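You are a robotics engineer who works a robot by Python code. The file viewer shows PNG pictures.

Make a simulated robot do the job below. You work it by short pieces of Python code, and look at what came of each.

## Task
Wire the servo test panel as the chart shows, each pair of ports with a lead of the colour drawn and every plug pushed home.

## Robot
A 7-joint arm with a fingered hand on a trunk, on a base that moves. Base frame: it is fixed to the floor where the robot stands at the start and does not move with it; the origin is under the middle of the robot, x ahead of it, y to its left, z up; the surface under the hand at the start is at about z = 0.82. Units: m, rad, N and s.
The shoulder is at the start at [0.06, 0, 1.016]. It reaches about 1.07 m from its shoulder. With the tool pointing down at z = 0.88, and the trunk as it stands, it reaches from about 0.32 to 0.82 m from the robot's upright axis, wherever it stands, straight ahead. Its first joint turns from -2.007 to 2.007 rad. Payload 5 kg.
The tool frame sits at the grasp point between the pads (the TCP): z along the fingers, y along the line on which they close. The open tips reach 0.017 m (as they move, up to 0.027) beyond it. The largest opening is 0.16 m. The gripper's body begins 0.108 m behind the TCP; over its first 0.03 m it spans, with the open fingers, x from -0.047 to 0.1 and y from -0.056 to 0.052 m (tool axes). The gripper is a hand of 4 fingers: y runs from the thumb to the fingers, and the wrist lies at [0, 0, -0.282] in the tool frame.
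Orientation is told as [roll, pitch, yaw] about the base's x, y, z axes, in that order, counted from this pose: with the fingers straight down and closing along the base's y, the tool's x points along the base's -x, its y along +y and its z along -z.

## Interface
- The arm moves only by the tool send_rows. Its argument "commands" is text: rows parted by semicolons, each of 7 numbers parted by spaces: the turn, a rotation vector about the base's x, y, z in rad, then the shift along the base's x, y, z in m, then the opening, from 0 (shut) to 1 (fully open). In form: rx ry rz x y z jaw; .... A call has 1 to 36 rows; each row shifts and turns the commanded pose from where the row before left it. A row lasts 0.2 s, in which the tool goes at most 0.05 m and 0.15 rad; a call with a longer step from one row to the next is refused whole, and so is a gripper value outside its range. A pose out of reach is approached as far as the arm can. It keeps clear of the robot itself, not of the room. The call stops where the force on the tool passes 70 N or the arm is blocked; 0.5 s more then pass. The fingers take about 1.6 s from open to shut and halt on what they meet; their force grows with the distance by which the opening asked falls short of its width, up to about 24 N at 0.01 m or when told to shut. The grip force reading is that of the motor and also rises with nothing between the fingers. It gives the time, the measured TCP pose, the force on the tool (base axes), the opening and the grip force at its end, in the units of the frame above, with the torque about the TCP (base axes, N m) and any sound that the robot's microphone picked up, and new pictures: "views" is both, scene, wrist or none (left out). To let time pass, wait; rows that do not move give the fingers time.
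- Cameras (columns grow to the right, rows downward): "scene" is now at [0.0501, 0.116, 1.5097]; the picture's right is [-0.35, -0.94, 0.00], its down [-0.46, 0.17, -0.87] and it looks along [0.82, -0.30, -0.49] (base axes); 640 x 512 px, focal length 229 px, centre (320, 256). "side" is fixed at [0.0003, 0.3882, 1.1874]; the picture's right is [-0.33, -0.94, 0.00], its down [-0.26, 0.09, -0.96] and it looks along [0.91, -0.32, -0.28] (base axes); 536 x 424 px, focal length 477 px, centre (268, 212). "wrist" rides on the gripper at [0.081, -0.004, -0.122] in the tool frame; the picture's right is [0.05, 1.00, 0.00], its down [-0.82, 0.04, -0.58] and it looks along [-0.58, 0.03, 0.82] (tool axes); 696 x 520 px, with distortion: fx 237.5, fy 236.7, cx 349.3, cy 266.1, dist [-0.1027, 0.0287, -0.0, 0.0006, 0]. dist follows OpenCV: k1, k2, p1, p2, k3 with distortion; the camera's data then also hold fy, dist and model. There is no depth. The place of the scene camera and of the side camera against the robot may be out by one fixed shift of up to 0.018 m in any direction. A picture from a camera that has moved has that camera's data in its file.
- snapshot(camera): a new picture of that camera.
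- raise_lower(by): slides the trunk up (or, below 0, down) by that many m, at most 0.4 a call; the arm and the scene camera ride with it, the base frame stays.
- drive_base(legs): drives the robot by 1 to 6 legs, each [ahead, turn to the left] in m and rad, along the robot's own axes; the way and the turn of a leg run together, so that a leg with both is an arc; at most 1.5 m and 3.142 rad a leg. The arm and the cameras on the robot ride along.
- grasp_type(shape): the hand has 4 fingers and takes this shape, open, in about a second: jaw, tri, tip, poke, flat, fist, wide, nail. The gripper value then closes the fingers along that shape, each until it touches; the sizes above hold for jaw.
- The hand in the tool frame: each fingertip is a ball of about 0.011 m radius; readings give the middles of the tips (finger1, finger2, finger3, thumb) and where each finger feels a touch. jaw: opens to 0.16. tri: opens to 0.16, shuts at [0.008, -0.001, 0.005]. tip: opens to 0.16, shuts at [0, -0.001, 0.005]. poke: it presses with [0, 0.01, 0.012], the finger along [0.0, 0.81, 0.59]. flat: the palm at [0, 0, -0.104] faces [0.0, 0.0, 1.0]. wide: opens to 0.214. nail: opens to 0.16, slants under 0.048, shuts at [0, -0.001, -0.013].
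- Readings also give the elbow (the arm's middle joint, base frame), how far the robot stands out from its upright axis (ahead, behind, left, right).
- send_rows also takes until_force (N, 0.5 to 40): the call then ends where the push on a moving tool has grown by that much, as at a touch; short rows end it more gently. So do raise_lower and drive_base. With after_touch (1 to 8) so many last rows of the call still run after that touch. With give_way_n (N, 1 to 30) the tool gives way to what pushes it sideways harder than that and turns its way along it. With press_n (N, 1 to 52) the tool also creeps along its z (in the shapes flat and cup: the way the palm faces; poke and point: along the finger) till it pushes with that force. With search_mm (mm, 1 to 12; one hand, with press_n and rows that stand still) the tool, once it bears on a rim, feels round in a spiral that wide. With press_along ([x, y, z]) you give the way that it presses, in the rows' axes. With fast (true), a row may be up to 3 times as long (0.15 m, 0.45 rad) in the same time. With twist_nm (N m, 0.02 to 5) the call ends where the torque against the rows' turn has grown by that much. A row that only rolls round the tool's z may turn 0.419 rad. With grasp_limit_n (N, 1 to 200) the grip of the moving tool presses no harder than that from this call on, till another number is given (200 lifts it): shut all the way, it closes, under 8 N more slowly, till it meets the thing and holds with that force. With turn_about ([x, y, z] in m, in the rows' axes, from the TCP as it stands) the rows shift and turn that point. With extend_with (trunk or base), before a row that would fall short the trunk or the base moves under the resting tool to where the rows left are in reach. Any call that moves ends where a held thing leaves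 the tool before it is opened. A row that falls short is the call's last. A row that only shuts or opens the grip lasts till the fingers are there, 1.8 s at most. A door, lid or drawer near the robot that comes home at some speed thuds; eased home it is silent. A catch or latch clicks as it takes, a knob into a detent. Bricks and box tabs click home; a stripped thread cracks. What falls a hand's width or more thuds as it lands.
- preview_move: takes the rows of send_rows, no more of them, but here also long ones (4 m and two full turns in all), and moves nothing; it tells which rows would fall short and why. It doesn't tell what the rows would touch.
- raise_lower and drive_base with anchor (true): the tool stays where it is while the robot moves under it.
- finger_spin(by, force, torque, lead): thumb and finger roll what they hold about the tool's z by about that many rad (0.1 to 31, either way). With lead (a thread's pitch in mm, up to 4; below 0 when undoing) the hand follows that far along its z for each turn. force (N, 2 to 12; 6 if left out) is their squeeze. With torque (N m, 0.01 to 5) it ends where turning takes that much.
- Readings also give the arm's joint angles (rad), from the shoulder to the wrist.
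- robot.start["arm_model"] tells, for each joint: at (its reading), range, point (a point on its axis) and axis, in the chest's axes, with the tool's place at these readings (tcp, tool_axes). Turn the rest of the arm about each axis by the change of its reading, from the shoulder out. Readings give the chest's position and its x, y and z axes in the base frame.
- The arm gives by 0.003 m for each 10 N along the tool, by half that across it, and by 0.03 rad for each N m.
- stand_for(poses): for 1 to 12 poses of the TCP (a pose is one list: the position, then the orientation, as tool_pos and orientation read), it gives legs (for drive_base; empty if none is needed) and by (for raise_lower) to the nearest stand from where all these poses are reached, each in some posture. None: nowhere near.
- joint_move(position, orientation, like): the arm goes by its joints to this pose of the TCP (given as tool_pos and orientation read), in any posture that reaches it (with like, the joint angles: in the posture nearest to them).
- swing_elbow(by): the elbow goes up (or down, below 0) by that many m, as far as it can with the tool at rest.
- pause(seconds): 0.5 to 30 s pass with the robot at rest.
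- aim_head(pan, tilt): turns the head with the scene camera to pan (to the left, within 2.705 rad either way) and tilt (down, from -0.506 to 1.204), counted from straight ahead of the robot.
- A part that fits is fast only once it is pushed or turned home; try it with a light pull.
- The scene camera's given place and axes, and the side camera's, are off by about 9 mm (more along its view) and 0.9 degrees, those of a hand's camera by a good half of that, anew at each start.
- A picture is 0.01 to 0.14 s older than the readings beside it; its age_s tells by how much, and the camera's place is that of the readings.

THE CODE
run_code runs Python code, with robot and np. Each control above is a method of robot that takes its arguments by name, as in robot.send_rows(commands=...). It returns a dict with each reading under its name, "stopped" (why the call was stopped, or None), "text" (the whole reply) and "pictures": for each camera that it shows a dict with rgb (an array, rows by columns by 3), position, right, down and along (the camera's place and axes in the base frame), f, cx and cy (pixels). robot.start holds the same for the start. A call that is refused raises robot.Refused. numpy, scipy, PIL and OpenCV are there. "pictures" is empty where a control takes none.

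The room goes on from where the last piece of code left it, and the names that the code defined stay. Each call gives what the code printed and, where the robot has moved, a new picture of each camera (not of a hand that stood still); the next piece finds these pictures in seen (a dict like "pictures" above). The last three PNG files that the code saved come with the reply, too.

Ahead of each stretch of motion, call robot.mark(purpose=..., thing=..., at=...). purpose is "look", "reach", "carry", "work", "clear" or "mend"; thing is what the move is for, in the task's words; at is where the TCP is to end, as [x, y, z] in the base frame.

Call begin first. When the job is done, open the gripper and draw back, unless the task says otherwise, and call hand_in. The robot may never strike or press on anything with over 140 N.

Request:
begin()

```text
The code runs in /workdir/runs/start0.
time_s: 0.0
tool_pos: [0.5422, -0.0433, 0.9862]
orientation: [0.0, 0.0, 0.0]
contact_force: [-0.4, 0.2, 0.1]
moment: [0.01, 0.02, 0.04]
finger_gap: 0.1602
grasp_force: 0.1
shape: jaw
fingertips: [[0.0296, 0.0912, 0.0074], [-0.0001, 0.0908, 0.0068], [-0.03, 0.0901, 0.0077], [-0.0009, -0.0915, 0.0039]]
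joint angles: [0.157, 0.183, 0.077, 1.799, -0.403, 1.37, -2.033]
elbow: [0.1654, -0.0163, 1.3859]
trunk travel left (down, up): [-0.625, 0.365]
robot x, y, heading: [0.0003, 0.0011, -0.001]
stands out: [0.605, 0.302, 0.345, 0.345]
chest position: [-0.0001, 0.0, 1.0164]
chest axes: [[1.0, 0.0, 0.0], [0.0, 1.0, 0.0], [0.0, 0.0, 1.0]]
head pan, tilt: [-0.353, 0.517]
at 0 s; pictures: scene, wrist, side
```

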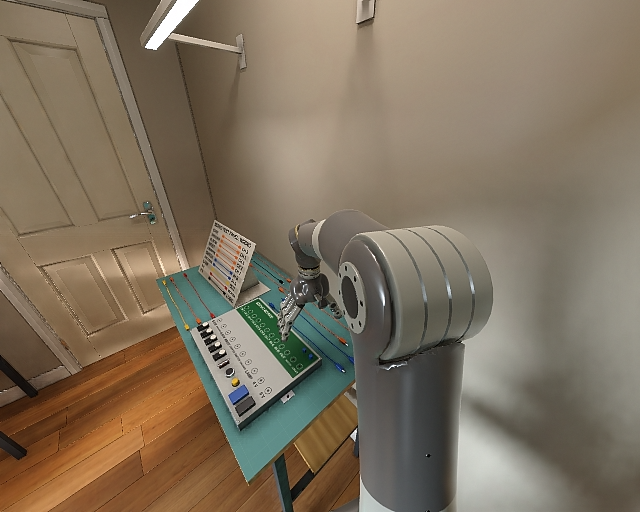

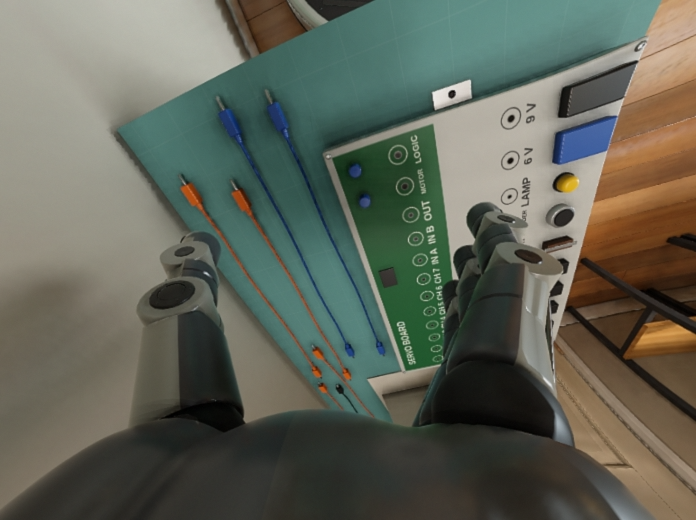

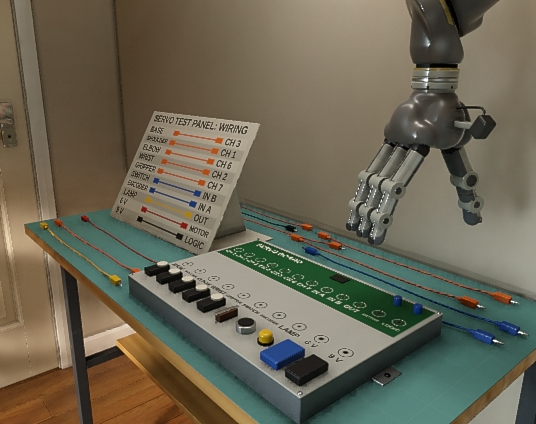

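```python
import numpy as np, cv2, json
from PIL import Image
print(robot.start.keys())
for k,v in robot.start.items():
    if k not in('pictures','text'): print(k, v)
P=robot.start['pictures']
for c in P:
    print(c,{k:v for k,v in P[c].items() if k!='rgb'})
def crop(img,x0,y0,x1,y1,s,name):
    im=Image.fromarray(np.asarray(img)[y0:y1,x0:x1]).resize((int((x1-x0)*s),int((y1-y0)*s)),Image.LANCZOS); im.save(name)
crop(P['side']['rgb'],100,100,280,270,6,'a.png')
crop(P['side']['rgb'],0,190,536,424,3,'b.png')
crop(P['scene']['rgb'],140,200,380,450,5,'c.png')
```

```text
dict_keys(['stopped', 'text', 'time_s', 'tool_pos', 'orientation', 'contact_force', 'moment', 'finger_gap', 'grasp_force', 'shape', 'fingertips', 'joint angles', 'elbow', 'trunk travel left (down, up)', 'robot x, y, heading', 'stands out', 'chest position', 'chest axes', 'head pan, tilt', 'pictures', 'arm_model'])
stopped None
time_s 0.0
tool_pos [0.5422, -0.0433, 0.9862]
orientation [0.0, 0.0, 0.0]
contact_force [-0.4, 0.2, 0.1]
moment [0.01, 0.02, 0.04]
finger_gap 0.1602
grasp_force 0.1
shape jaw
fingertips [[0.0296, 0.0912, 0.0074], [-0.0001, 0.0908, 0.0068], [-0.03, 0.0901, 0.0077], [-0.0009, -0.0915, 0.0039]]
joint angles [0.157, 0.183, 0.077, 1.799, -0.403, 1.37, -2.033]
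elbow [0.1654, -0.0163, 1.3859]
trunk travel left (down, up) [-0.625, 0.365]
robot x, y, heading [0.0003, 0.0011, -0.001]
stands out [0.605, 0.302, 0.345, 0.345]
chest position [-0.0001, 0.0, 1.0164]
chest axes [[1.0, 0.0, 0.0], [0.0, 1.0, 0.0], [0.0, 0.0, 1.0]]
head pan, tilt [-0.353, 0.517]
arm_model {'at': [0.15725, 0.18291, 0.07732, 1.80013, -0.403, 1.36939, -2.03348], 'range': [[-1.95477, 1.95477], [-0.31416, 2.70526], [-2.56563, 2.56563], [0.03491, 2.56563], [-2.86234, 2.86234], [-2.86234, 2.86234], [-3.00197, 3.00197]], 'point': [[0.06, 0.0, -0.0999], [0.0599, 0.0, 0.0001], [0.0808, -0.0034, 0.1142], [0.1682, -0.0141, 0.3733], [0.2989, -0.0246, 0.3592], [0.5432, -0.0429, 0.2523], [0.5432, -0.0429, 0.1823]], 'axis': [[0.0, 0.0, -1.0], [0.1567, 0.9877, 0.0], [0.1796, -0.0285, 0.9833], [0.0811, 0.9966, 0.0141], [0.9139, -0.0687, -0.4001], [0.3866, 0.7749, -0.5001], [0.0001, 0.0001, -1.0]], 'slides': [False, False, False, False, False, False, False], 'tcp': [0.5432, -0.0429, -0.0295], 'tool_axes': [[-1.0, 0.0001, -0.0001], [0.0001, 1.0, 0.0001], [0.0001, 0.0001, -1.0]]}
scene {'position': array([0.0501, 0.116 , 1.5097]), 'right': array([-3.461e-01, -9.382e-01,  1.000e-04]), 'down': array([-0.4641,  0.1711, -0.8691]), 'along': array([ 0.8154, -0.3008, -0.4946]), 'f': 228.8, 'cx': 320.0, 'cy': 256.0, 'age_s': 0.037}
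wrist {'position': array([ 0.4627, -0.048 ,  1.1093]), 'right': array([-5.110e-02,  9.987e-01,  3.000e-04]), 'down': array([0.8159, 0.0415, 0.5767]), 'along': array([ 0.5759,  0.0297, -0.817 ]), 'f': 237.5, 'cx': 349.3, 'cy': 266.1, 'fy': 236.7, 'dist': array([-0.1027,  0.0287, -0.    ,  0.0006,  0.    ]), 'model': 'radial', 'age_s': 0.023}
side {'position': array([3.0000e-04, 3.8820e-01, 1.1874e+00]), 'right': array([-0.3293, -0.9442,  0.    ]), 'down': array([-0.262 ,  0.0914, -0.9607]), 'along': array([ 0.9071, -0.3164, -0.2775]), 'f': 477.3, 'cx': 268.0, 'cy': 212.0, 'age_s': 0.108}
at 0 s; pictures: a.png, b.png, c.png
```

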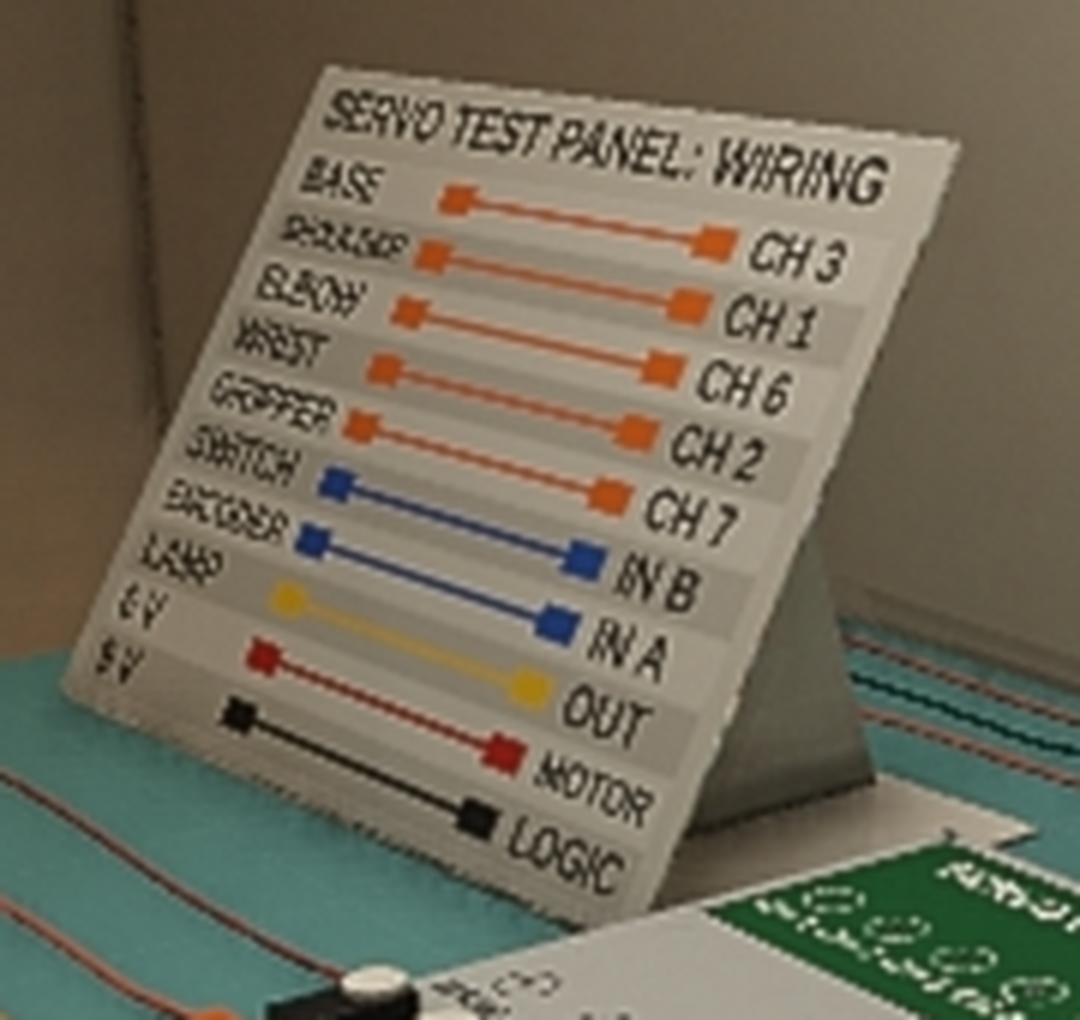

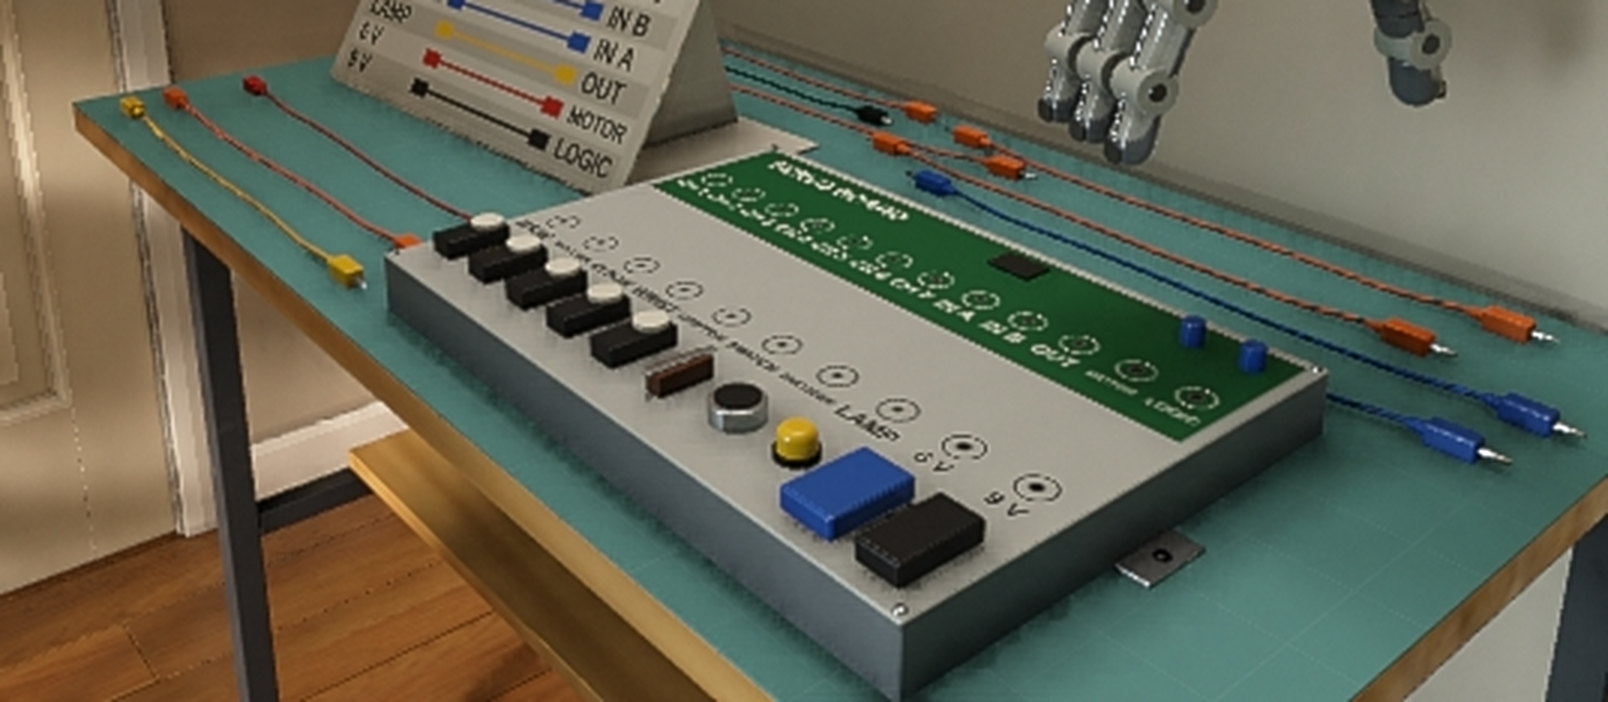

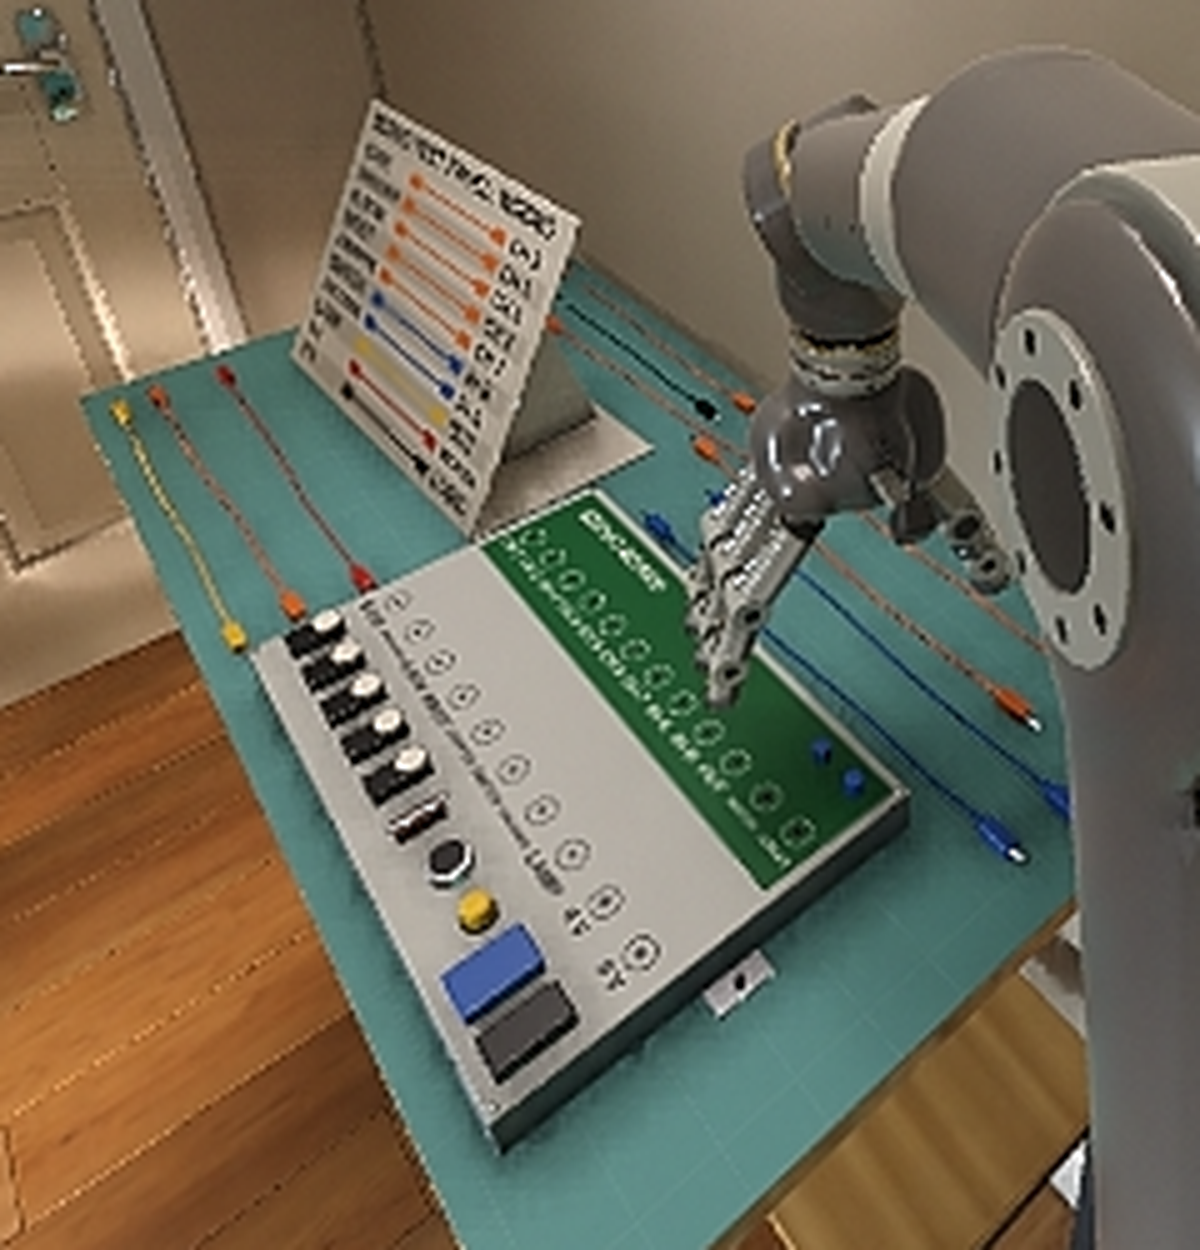

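```python
from scipy.spatial.transform import Rotation as Rot
from scipy.optimize import least_squares
np.set_printoptions(precision=4,suppress=True,linewidth=160)
def camR(p): return np.stack([p['right'],p['down'],p['along']],1).astype(float)
def K_(p): return np.array([[p['f'],0,p['cx']],[0,p.get('fy',p['f']),p['cy']],[0,0,1.]])
def proj(p,X):
    X=np.atleast_2d(np.asarray(X,float)); c=(X-p['position'])@camR(p)
    x=c[:,0]/c[:,2]; y=c[:,1]/c[:,2]
    if 'dist' in p:
        k1,k2,p1,p2,k3=p['dist']; r2=x*x+y*y; d=1+k1*r2+k2*r2*r2+k3*r2**3
        x,y=x*d+2*p1*x*y+p2*(r2+2*x*x), y*d+p1*(r2+2*y*y)+2*p2*x*y
    return np.stack([p['f']*x+p['cx'],p.get('fy',p['f'])*y+p['cy']],1)
def ray(p,uv):
    uv=np.atleast_2d(np.asarray(uv,float))
    xd=(uv[:,0]-p['cx'])/p['f']; yd=(uv[:,1]-p['cy'])/p.get('fy',p['f']); x,y=xd.copy(),yd.copy()
    if 'dist' in p:
        k1,k2,p1,p2,k3=p['dist']
        for _ in range(40):
            r2=x*x+y*y; d=1+k1*r2+k2*r2*r2+k3*r2**3
            x,y=(xd-2*p1*x*y-p2*(r2+2*x*x))/d,(yd-p1*(r2+2*y*y)-2*p2*x*y)/d
    d=np.stack([x,y,np.ones_like(x)],1)@camR(p).T
    return d/np.linalg.norm(d,axis=1,keepdims=True)
def onz(p,uv,z):
    d=ray(p,uv); t=(z-p['position'][2])/d[:,2]; return p['position']+d*t[:,None]
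def tri(obs):
    A=np.zeros((3,3)); b=np.zeros(3)
    for p,uv in obs:
        d=ray(p,uv)[0]; M=np.eye(3)-np.outer(d,d); A+=M; b+=M@p['position']
    X=np.linalg.solve(A,b); return X,[np.round(proj(p,X)[0]-uv,1) for p,uv in obs]
def snap(c,n=1):
    ps=[robot.snapshot(camera=c)['pictures'][c] for _ in range(n)]
    p=dict(ps[-1]); p['rgb']=np.mean([q['rgb'].astype(float) for q in ps],0).round().astype(np.uint8); return p
def ortho(p,z,x0,x1,y0,y1,res=0.0005):
    xs=np.arange(x1,x0,-res); ys=np.arange(y1,y0,-res)
    X,Y=np.meshgrid(xs,ys,indexing='ij'); W=np.stack([X.ravel(),Y.ravel(),np.full(X.size,z)],1)
    uv=proj(p,W).astype(np.float32); bad=((W-p['position'])@p['along'])<0.01; uv[bad]=-10
    return cv2.remap(p['rgb'],uv[:,0].reshape(X.shape),uv[:,1].reshape(X.shape),cv2.INTER_CUBIC)
def gcrop(img,x0,y0,x1,y1,s,name=None,step=10,pts=None):
    im=cv2.resize(np.ascontiguousarray(img[y0:y1,x0:x1]),None,fx=s,fy=s,interpolation=cv2.INTER_CUBIC)
    for x in range((x0//step+1)*step,x1,step):
        X=int((x-x0+.5)*s); cv2.line(im,(X,0),(X,8),(255,255,0),1); cv2.putText(im,str(x),(X-12,20),0,.38,(255,255,0),1)
    for y in range((y0//step+1)*step,y1,step):
        Y=int((y-y0+.5)*s); cv2.line(im,(0,Y),(8,Y),(255,255,0),1); cv2.putText(im,str(y),(10,Y+4),0,.38,(255,255,0),1)
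    if pts is not None:
        for u,v in pts: cv2.drawMarker(im,(int((u-x0+.5)*s),int((v-y0+.5)*s)),(255,0,255),cv2.MARKER_CROSS,9,1)
    if name: Image.fromarray(im).save(name)
    return im
S0={c:snap(c,6) for c in ('scene','side','wrist')}
print(robot.snapshot(camera='side')['text'])
gcrop(S0['wrist']['rgb'],300,20,680,400,3,'a.png',20)
gcrop(S0['wrist']['rgb'],150,60,420,430,3,'b.png',20)
gcrop(S0['side']['rgb'],200,230,536,424,5,'c.png',20)
```

```text
taken
at 0 s; pictures: a.png, b.png, c.png
```

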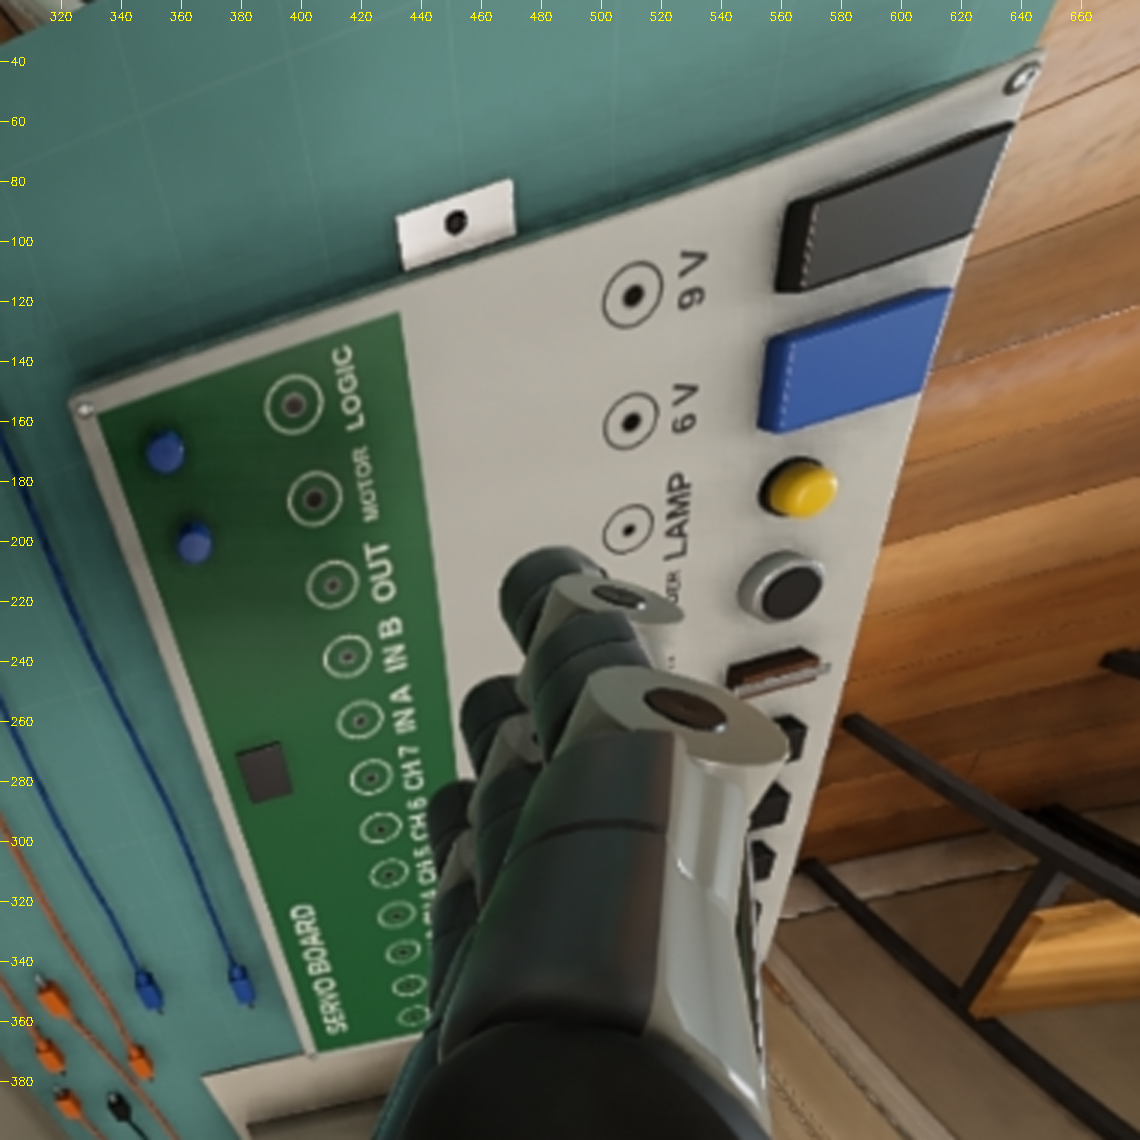

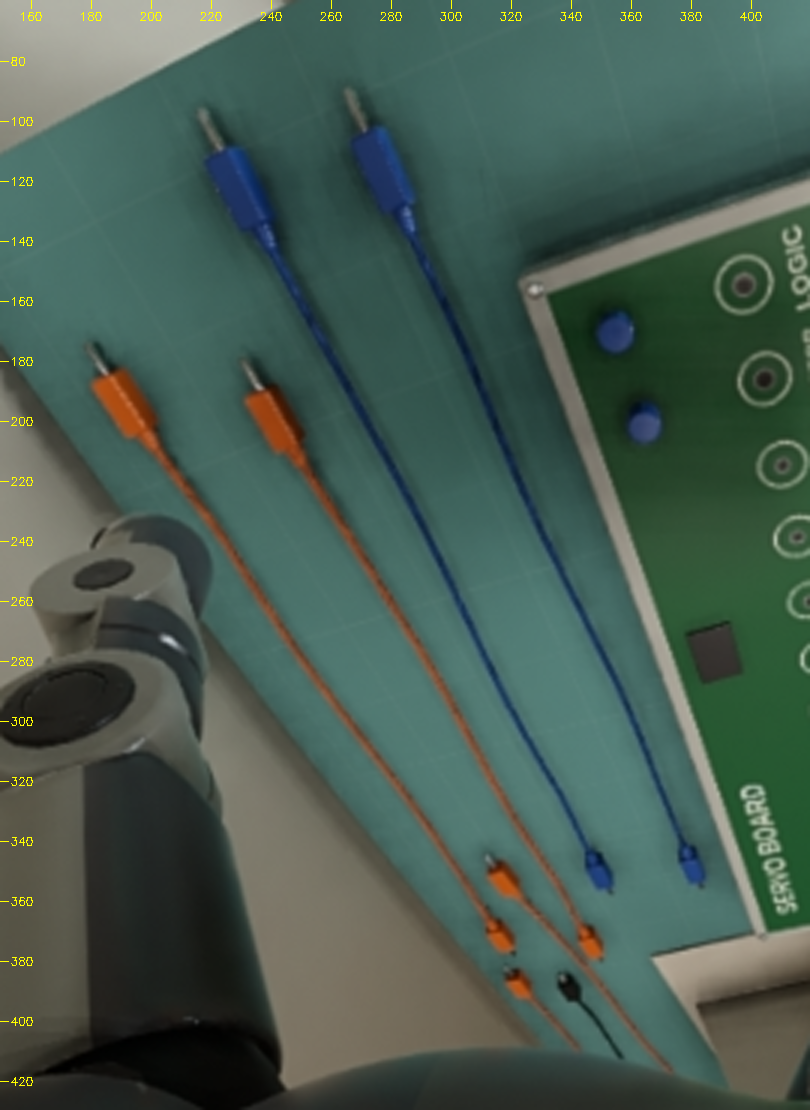

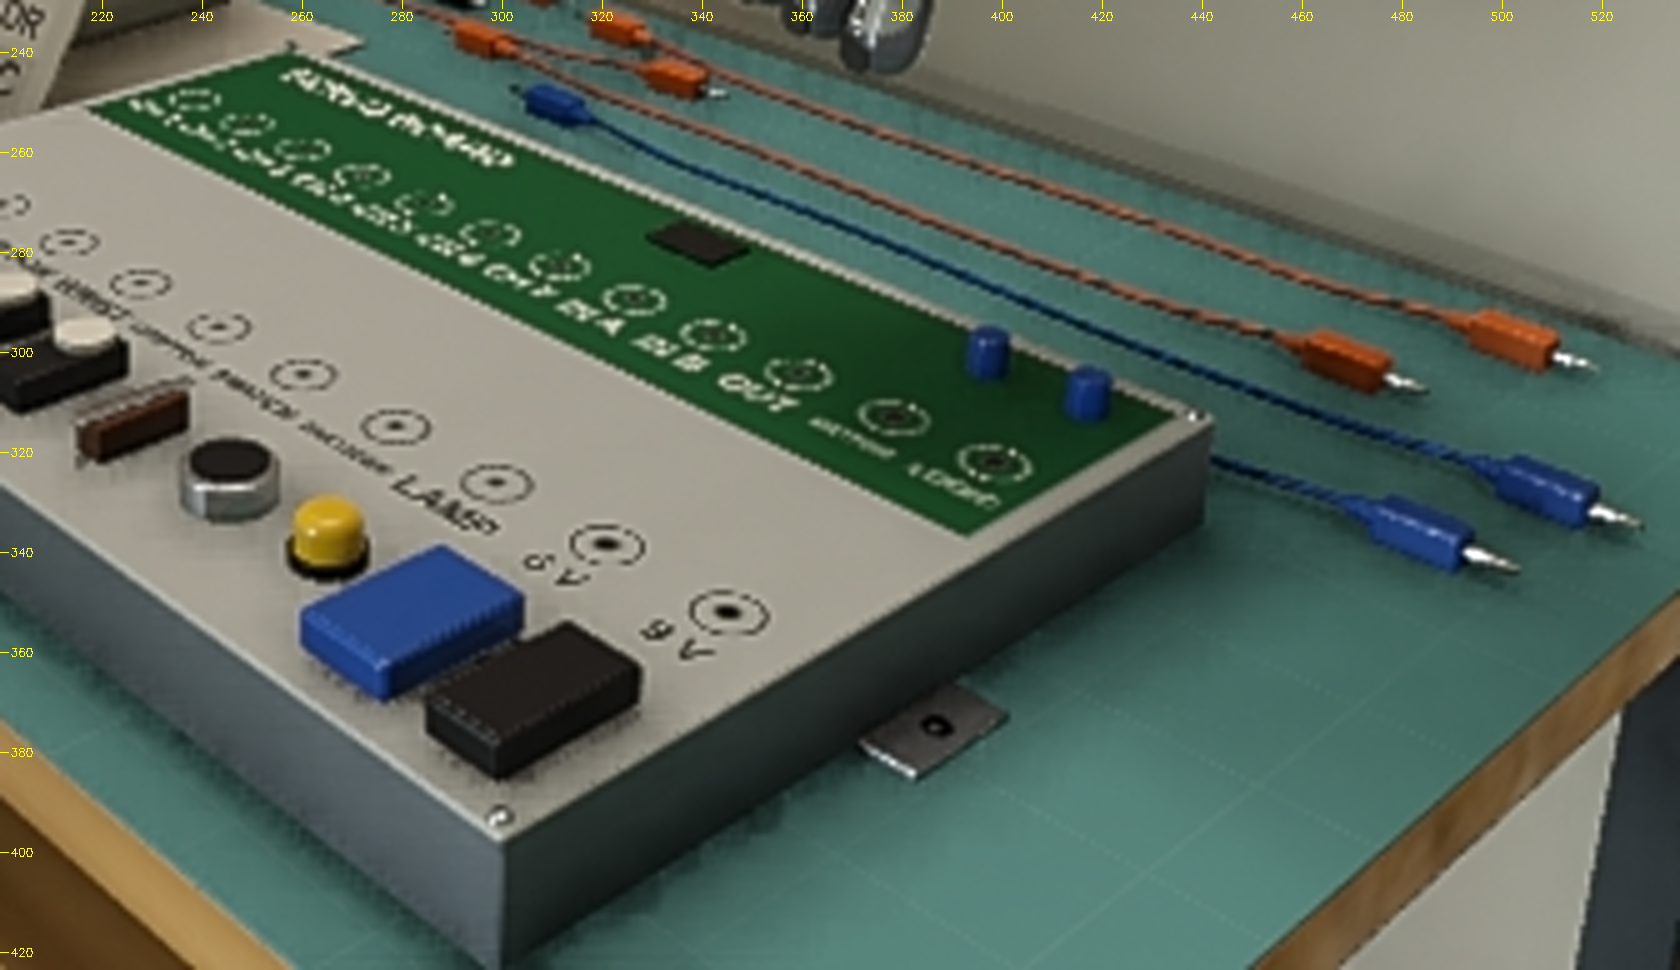

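```python
W,Sd,Sc=S0['wrist'],S0['side'],S0['scene']
def w(x,y): return (300+x/3-.5,20+y/3-.5)
def w2(x,y): return (150+x/3-.5,60+y/3-.5)
def s(x,y): return (200+x/5-.5,230+y/5-.5)
def c(x,y): return (140+x/5-.5,200+y/5-.5)
pts={'9V':(w(633,296),s(728,612),c(640,953)),'6V':(w(631,422),s(606,544),c(604,902)),'LAMP':(w(629,530),s(496,482),c(572,853)),
'LOGIC':(w(294,405),s(995,462),c(797,832)),'MOTOR':(w(314,499),s(893,416),c(765,797)),'OUT':(w(333,585),s(798,373),c(735,763)),
'CH1':(w(415,1016),s(194,100),c(531,538)),'screw':(w(456,222),s(937,726),c(740,981)),'bluetip':(w2(349,90),s(1519,569),c(1026,860))}
for k,(a,b,d) in pts.items():
    X,e=tri([(W,a),(Sd,b),(Sc,d)]); print(k,X,e, tri([(W,a),(Sd,b)])[0])
Image.fromarray(ortho(Sc,0.80,0.3,1.4,-0.45,0.45,0.001)).save('a.png')
Image.fromarray(ortho(Sd,0.80,0.3,1.4,-0.45,0.45,0.001)).save('b.png')
Image.fromarray(ortho(W,0.80,0.3,1.4,-0.45,0.45,0.001)).save('c.png')
```

```text
9V [0.4632 0.1207 0.8465] [array([7.3, 4.3]), array([2.6, 4.9]), array([ 1.6, -1.2])] [0.4647 0.117  0.8475]
6V [0.5023 0.1364 0.8462] [array([6.5, 3.8]), array([2.2, 5.1]), array([ 1.5, -1.2])] [0.5036 0.133  0.8473]
LAMP [0.5416 0.1517 0.8463] [array([5.4, 3.3]), array([1.9, 4.8]), array([ 1.2, -1.1])] [0.5428 0.1488 0.8474]
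LOGIC [0.5064 0.0131 0.8471] [array([8.1, 3.6]), array([2.6, 3.7]), array([ 1.9, -1.4])] [0.508  0.0088 0.8482]
MOTOR [0.5391 0.0259 0.8463] [array([7.6, 3.4]), array([2.5, 4.2]), array([ 1.8, -1.5])] [0.5408 0.0217 0.8476]
OUT [0.5725 0.0389 0.8459] [array([6.5, 2.8]), array([2.1, 4.3]), array([ 1.6, -1.6])] [0.5744 0.035  0.8472]
CH1 [0.856  0.1509 0.8468] [array([ 3.6, -0.6]), array([0.6, 3.5]), array([ 1.1, -2.3])] [0.8646 0.1478 0.847 ]
screw [0.4464 0.0674 0.8134] [array([7.2, 4.3]), array([3.2, 4.1]), array([ 1.8, -1.2])] [0.4478 0.0636 0.8143]
bluetip [ 0.4522 -0.124   0.8222] [array([9.1, 2.2]), array([2. , 0.3]), array([ 1.9, -1.2])] [ 0.4537 -0.1293  0.8209]
at 0 s; pictures: a.png, b.png, c.png
```

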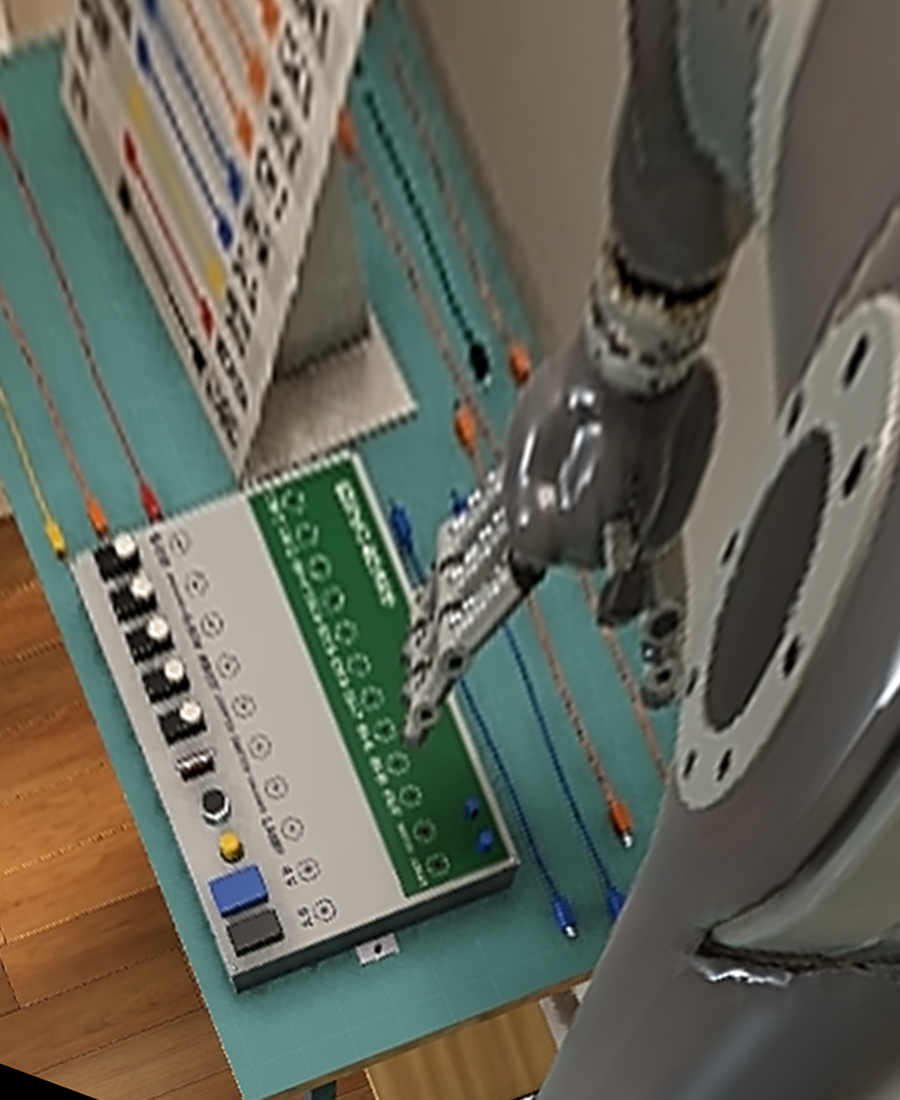

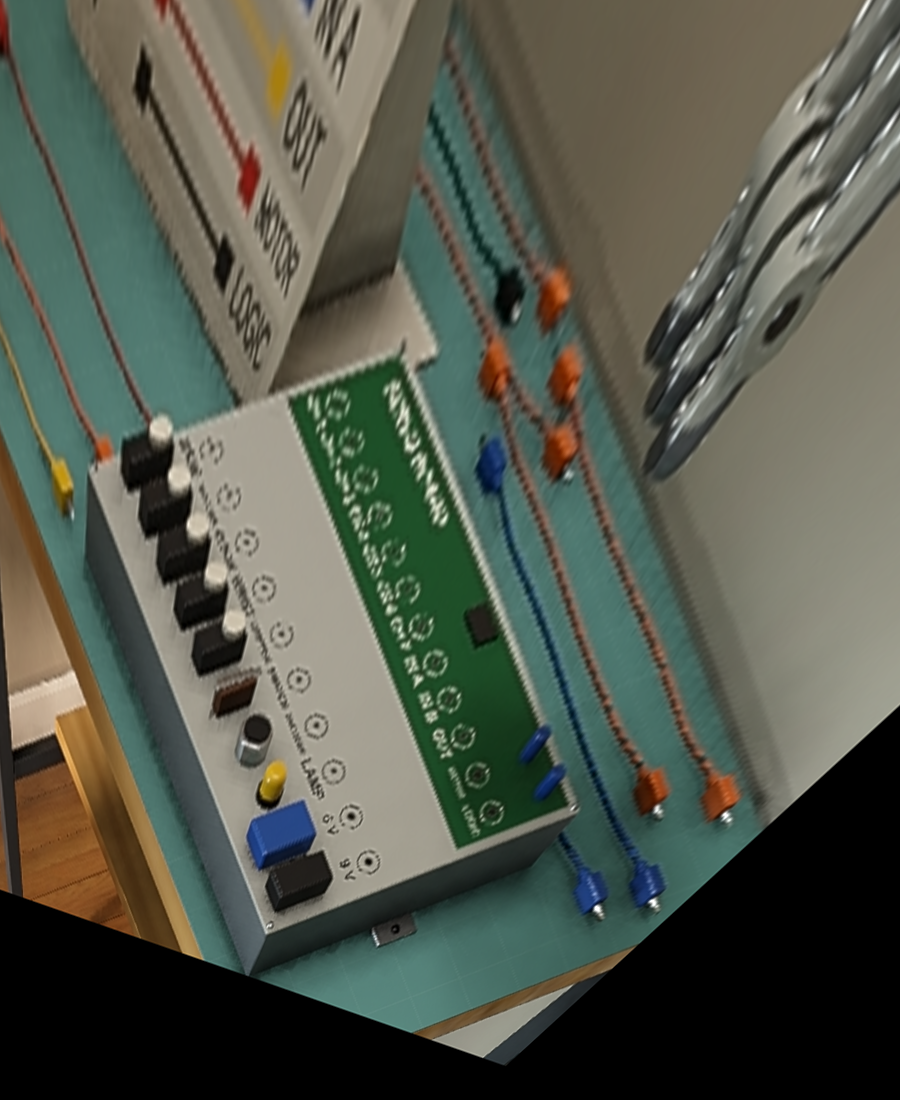

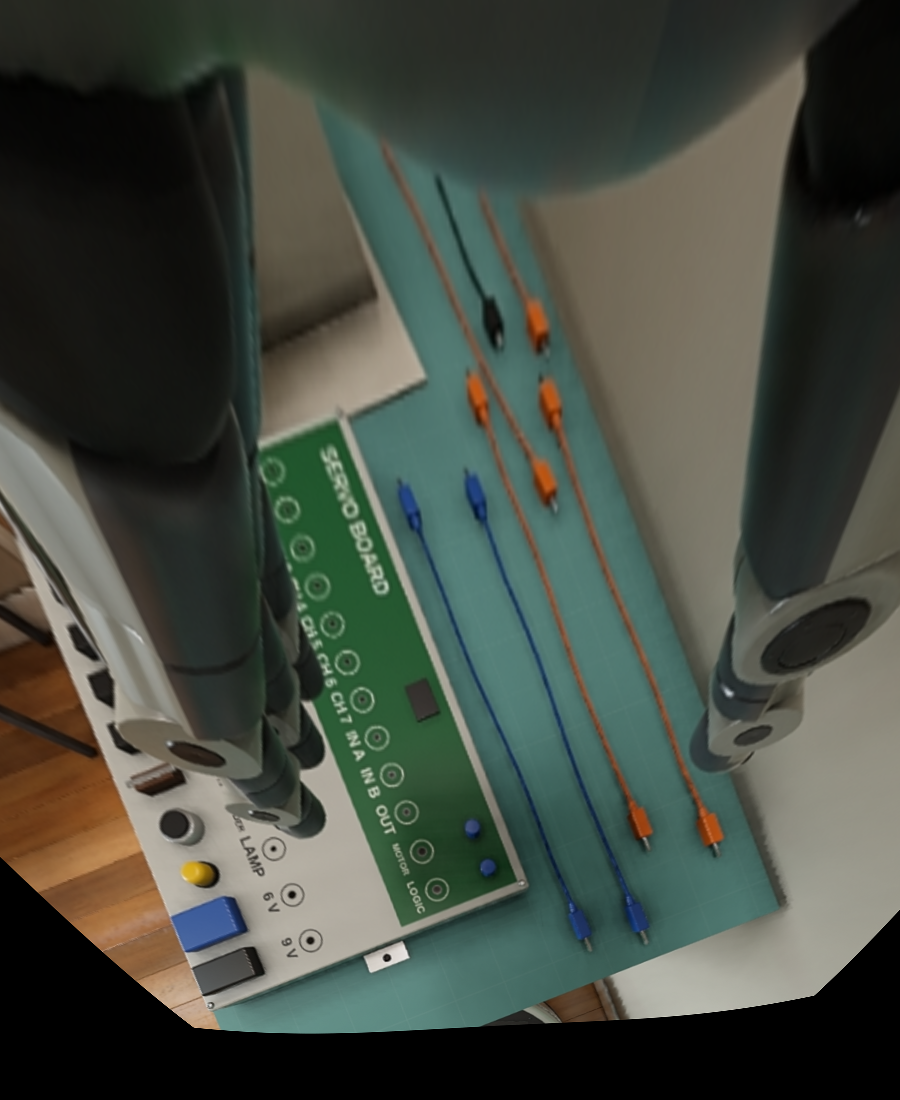

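```python
robot.mark(purpose='look',thing='the floor in front of the bench',at=robot.start['tool_pos'])
r=robot.aim_head(pan=0.65,tilt=0.95)
print(r['text'])
Sc1=snap('scene',4)
gcrop(Sc1['rgb'],0,0,640,512,2,'a.png',40)
```

```text
time_s: 1.7
tool_pos: [0.5422, -0.0434, 0.9862]
orientation: [0.0, 0.0, 0.0]
contact_force: [0.2, -0.4, -0.3]
moment: [0.04, 0.05, -0.04]
finger_gap: 0.1602
grasp_force: 0.1
shape: jaw
fingertips: [[0.0296, 0.0912, 0.0074], [-0.0001, 0.0908, 0.0068], [-0.03, 0.0901, 0.0077], [-0.0009, -0.0915, 0.0039]]
joint angles: [0.157, 0.183, 0.077, 1.799, -0.403, 1.37, -2.033]
elbow: [0.1654, -0.0163, 1.3859]
trunk travel left (down, up): [-0.625, 0.365]
robot x, y, heading: [0.0003, 0.0011, -0.001]
stands out: [0.605, 0.302, 0.345, 0.345]
chest position: [0.0, 0.0, 1.0164]
chest axes: [[1.0, 0.0, -0.0001], [0.0, 1.0, 0.0], [0.0001, 0.0, 1.0]]
head pan, tilt: [0.648, 0.949]
at 2 s; pictures: scene, wrist, side, a.png
```

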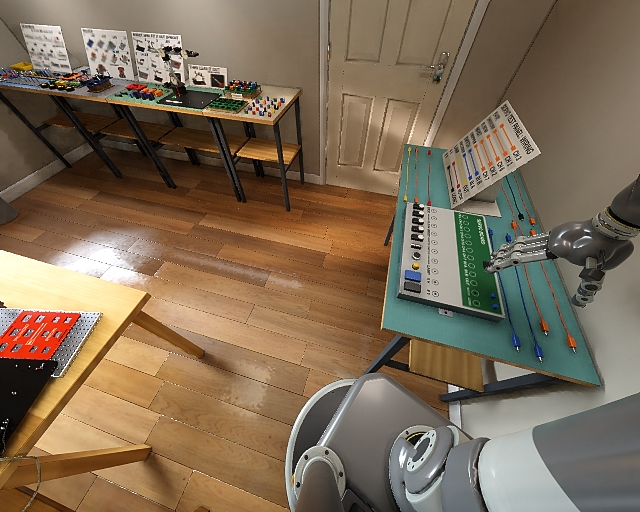

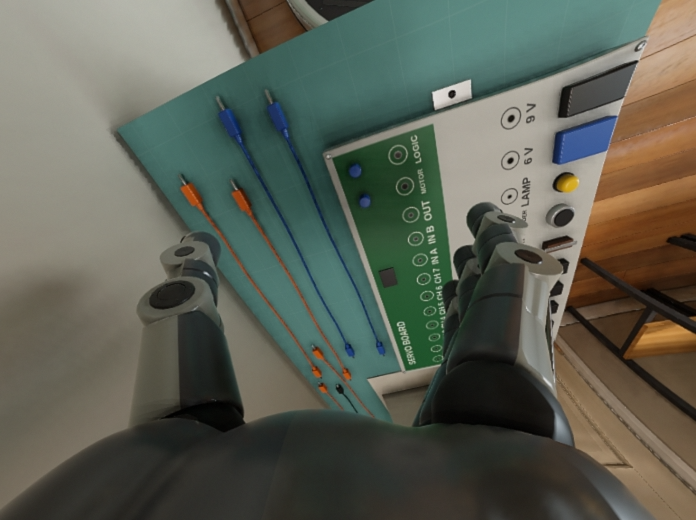

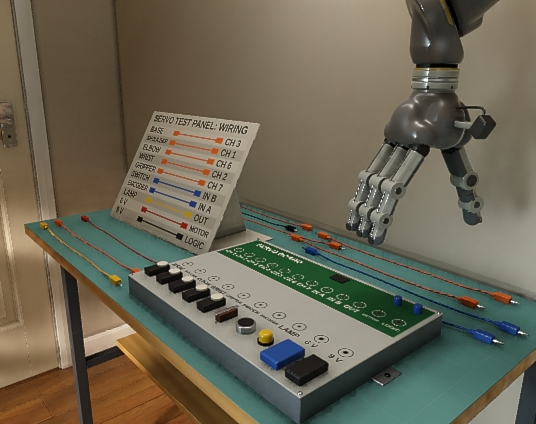

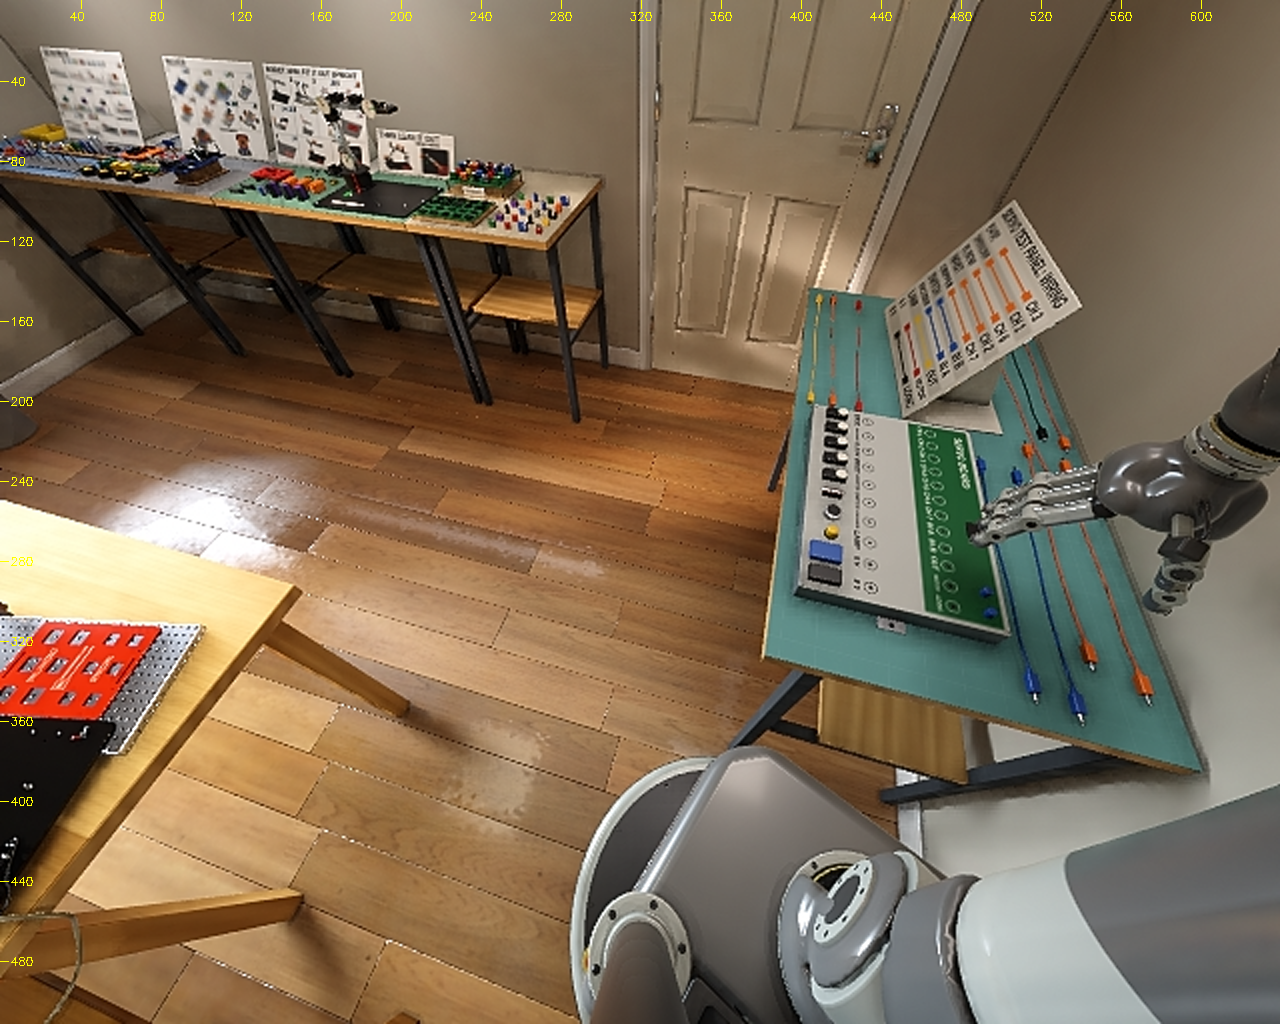

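```python
TH=np.radians(21.5)
def setframe(th):
    global TH,U,V,RT
    TH=th; U=np.array([np.cos(TH),np.sin(TH),0]); V=np.array([-np.sin(TH),np.cos(TH),0]); RT=np.stack([U,V,[0,0,1.]],1)
setframe(TH)
Z=np.array([0,0,1.])
def T2B(p): return np.asarray(p,float)@RT.T
def B2T(p): return np.asarray(p,float)@RT
def orthoT(p,z,u0,u1,v0,v1,res=0.001,name=None,step=0.05,pts=None):
    # picture: right = -u , down = +v  (as seen from the bench's front)
    us=np.arange(u1,u0,-res); vs=np.arange(v0,v1,res)
    Vv,Uu=np.meshgrid(vs,us,indexing='ij'); Wd=T2B(np.stack([Uu.ravel(),Vv.ravel(),np.full(Uu.size,z)],1))
    uv=proj(p,Wd).astype(np.float32); cc=(Wd-p['position'])@camR(p); bad=(cc[:,2]<0.01)|((cc[:,0]**2+cc[:,1]**2)>5*cc[:,2]**2); uv[bad]=-10
    im=cv2.remap(p['rgb'],uv[:,0].reshape(Uu.shape),uv[:,1].reshape(Uu.shape),cv2.INTER_CUBIC)
    for u in np.arange(np.ceil(u0/step)*step,u1,step):
        X=int(round((u1-u)/res)); cv2.line(im,(X,0),(X,8),(255,255,0),1); cv2.putText(im,'%.2f'%u,(X-14,20),0,.38,(255,255,0),1)
    for v in np.arange(np.ceil(v0/step)*step,v1,step):
        Y=int(round((v-v0)/res)); cv2.line(im,(0,Y),(8,Y),(255,255,0),1); cv2.putText(im,'%.2f'%v,(10,Y+4),0,.38,(255,255,0),1)
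    if pts is not None:
        for q in pts: cv2.drawMarker(im,(int(round((u1-q[0])/res)),int(round((q[1]-v0)/res))),(255,0,255),cv2.MARKER_CROSS,9,1)
    if name: Image.fromarray(im).save(name)
    return im
orthoT(Sc1,0.82,0.25,1.55,-0.55,0.2,0.001,'a.png')
orthoT(W,0.82,0.25,1.25,-0.55,0.2,0.001,'b.png')
orthoT(Sc1,0.0,-0.5,3,-0.7,2.5,0.004,'c.png',0.2)
def c1(x,y): return (x/2-.5,y/2-.5)
print('bench corners',B2T(onz(Sc1,[c1(763,654),c1(1200,770),c1(810,288)],0.815)))
print('other table corner',B2T(onz(Sc1,[c1(293,584)],0.75)),'legs',B2T(onz(Sc1,[c1(405,712),c1(300,905),c1(773,490),c1(885,800),c1(915,830)],0)))
```

```text
bench corners [[ 0.3448  0.0828  0.815 ]
 [ 0.3453 -0.4583  0.815 ]
 [ 1.3767  0.0804  0.815 ]]
other table corner [[0.2739 0.8683 0.75  ]] legs [[ 0.2001  0.9588  0.    ]
 [-0.2583  0.9587  0.    ]
 [ 1.3548 -0.0127  0.    ]
 [ 0.354  -0.4216  0.    ]
 [ 0.3052 -0.4956  0.    ]]
at 2 s; pictures: a.png, b.png, c.png
```

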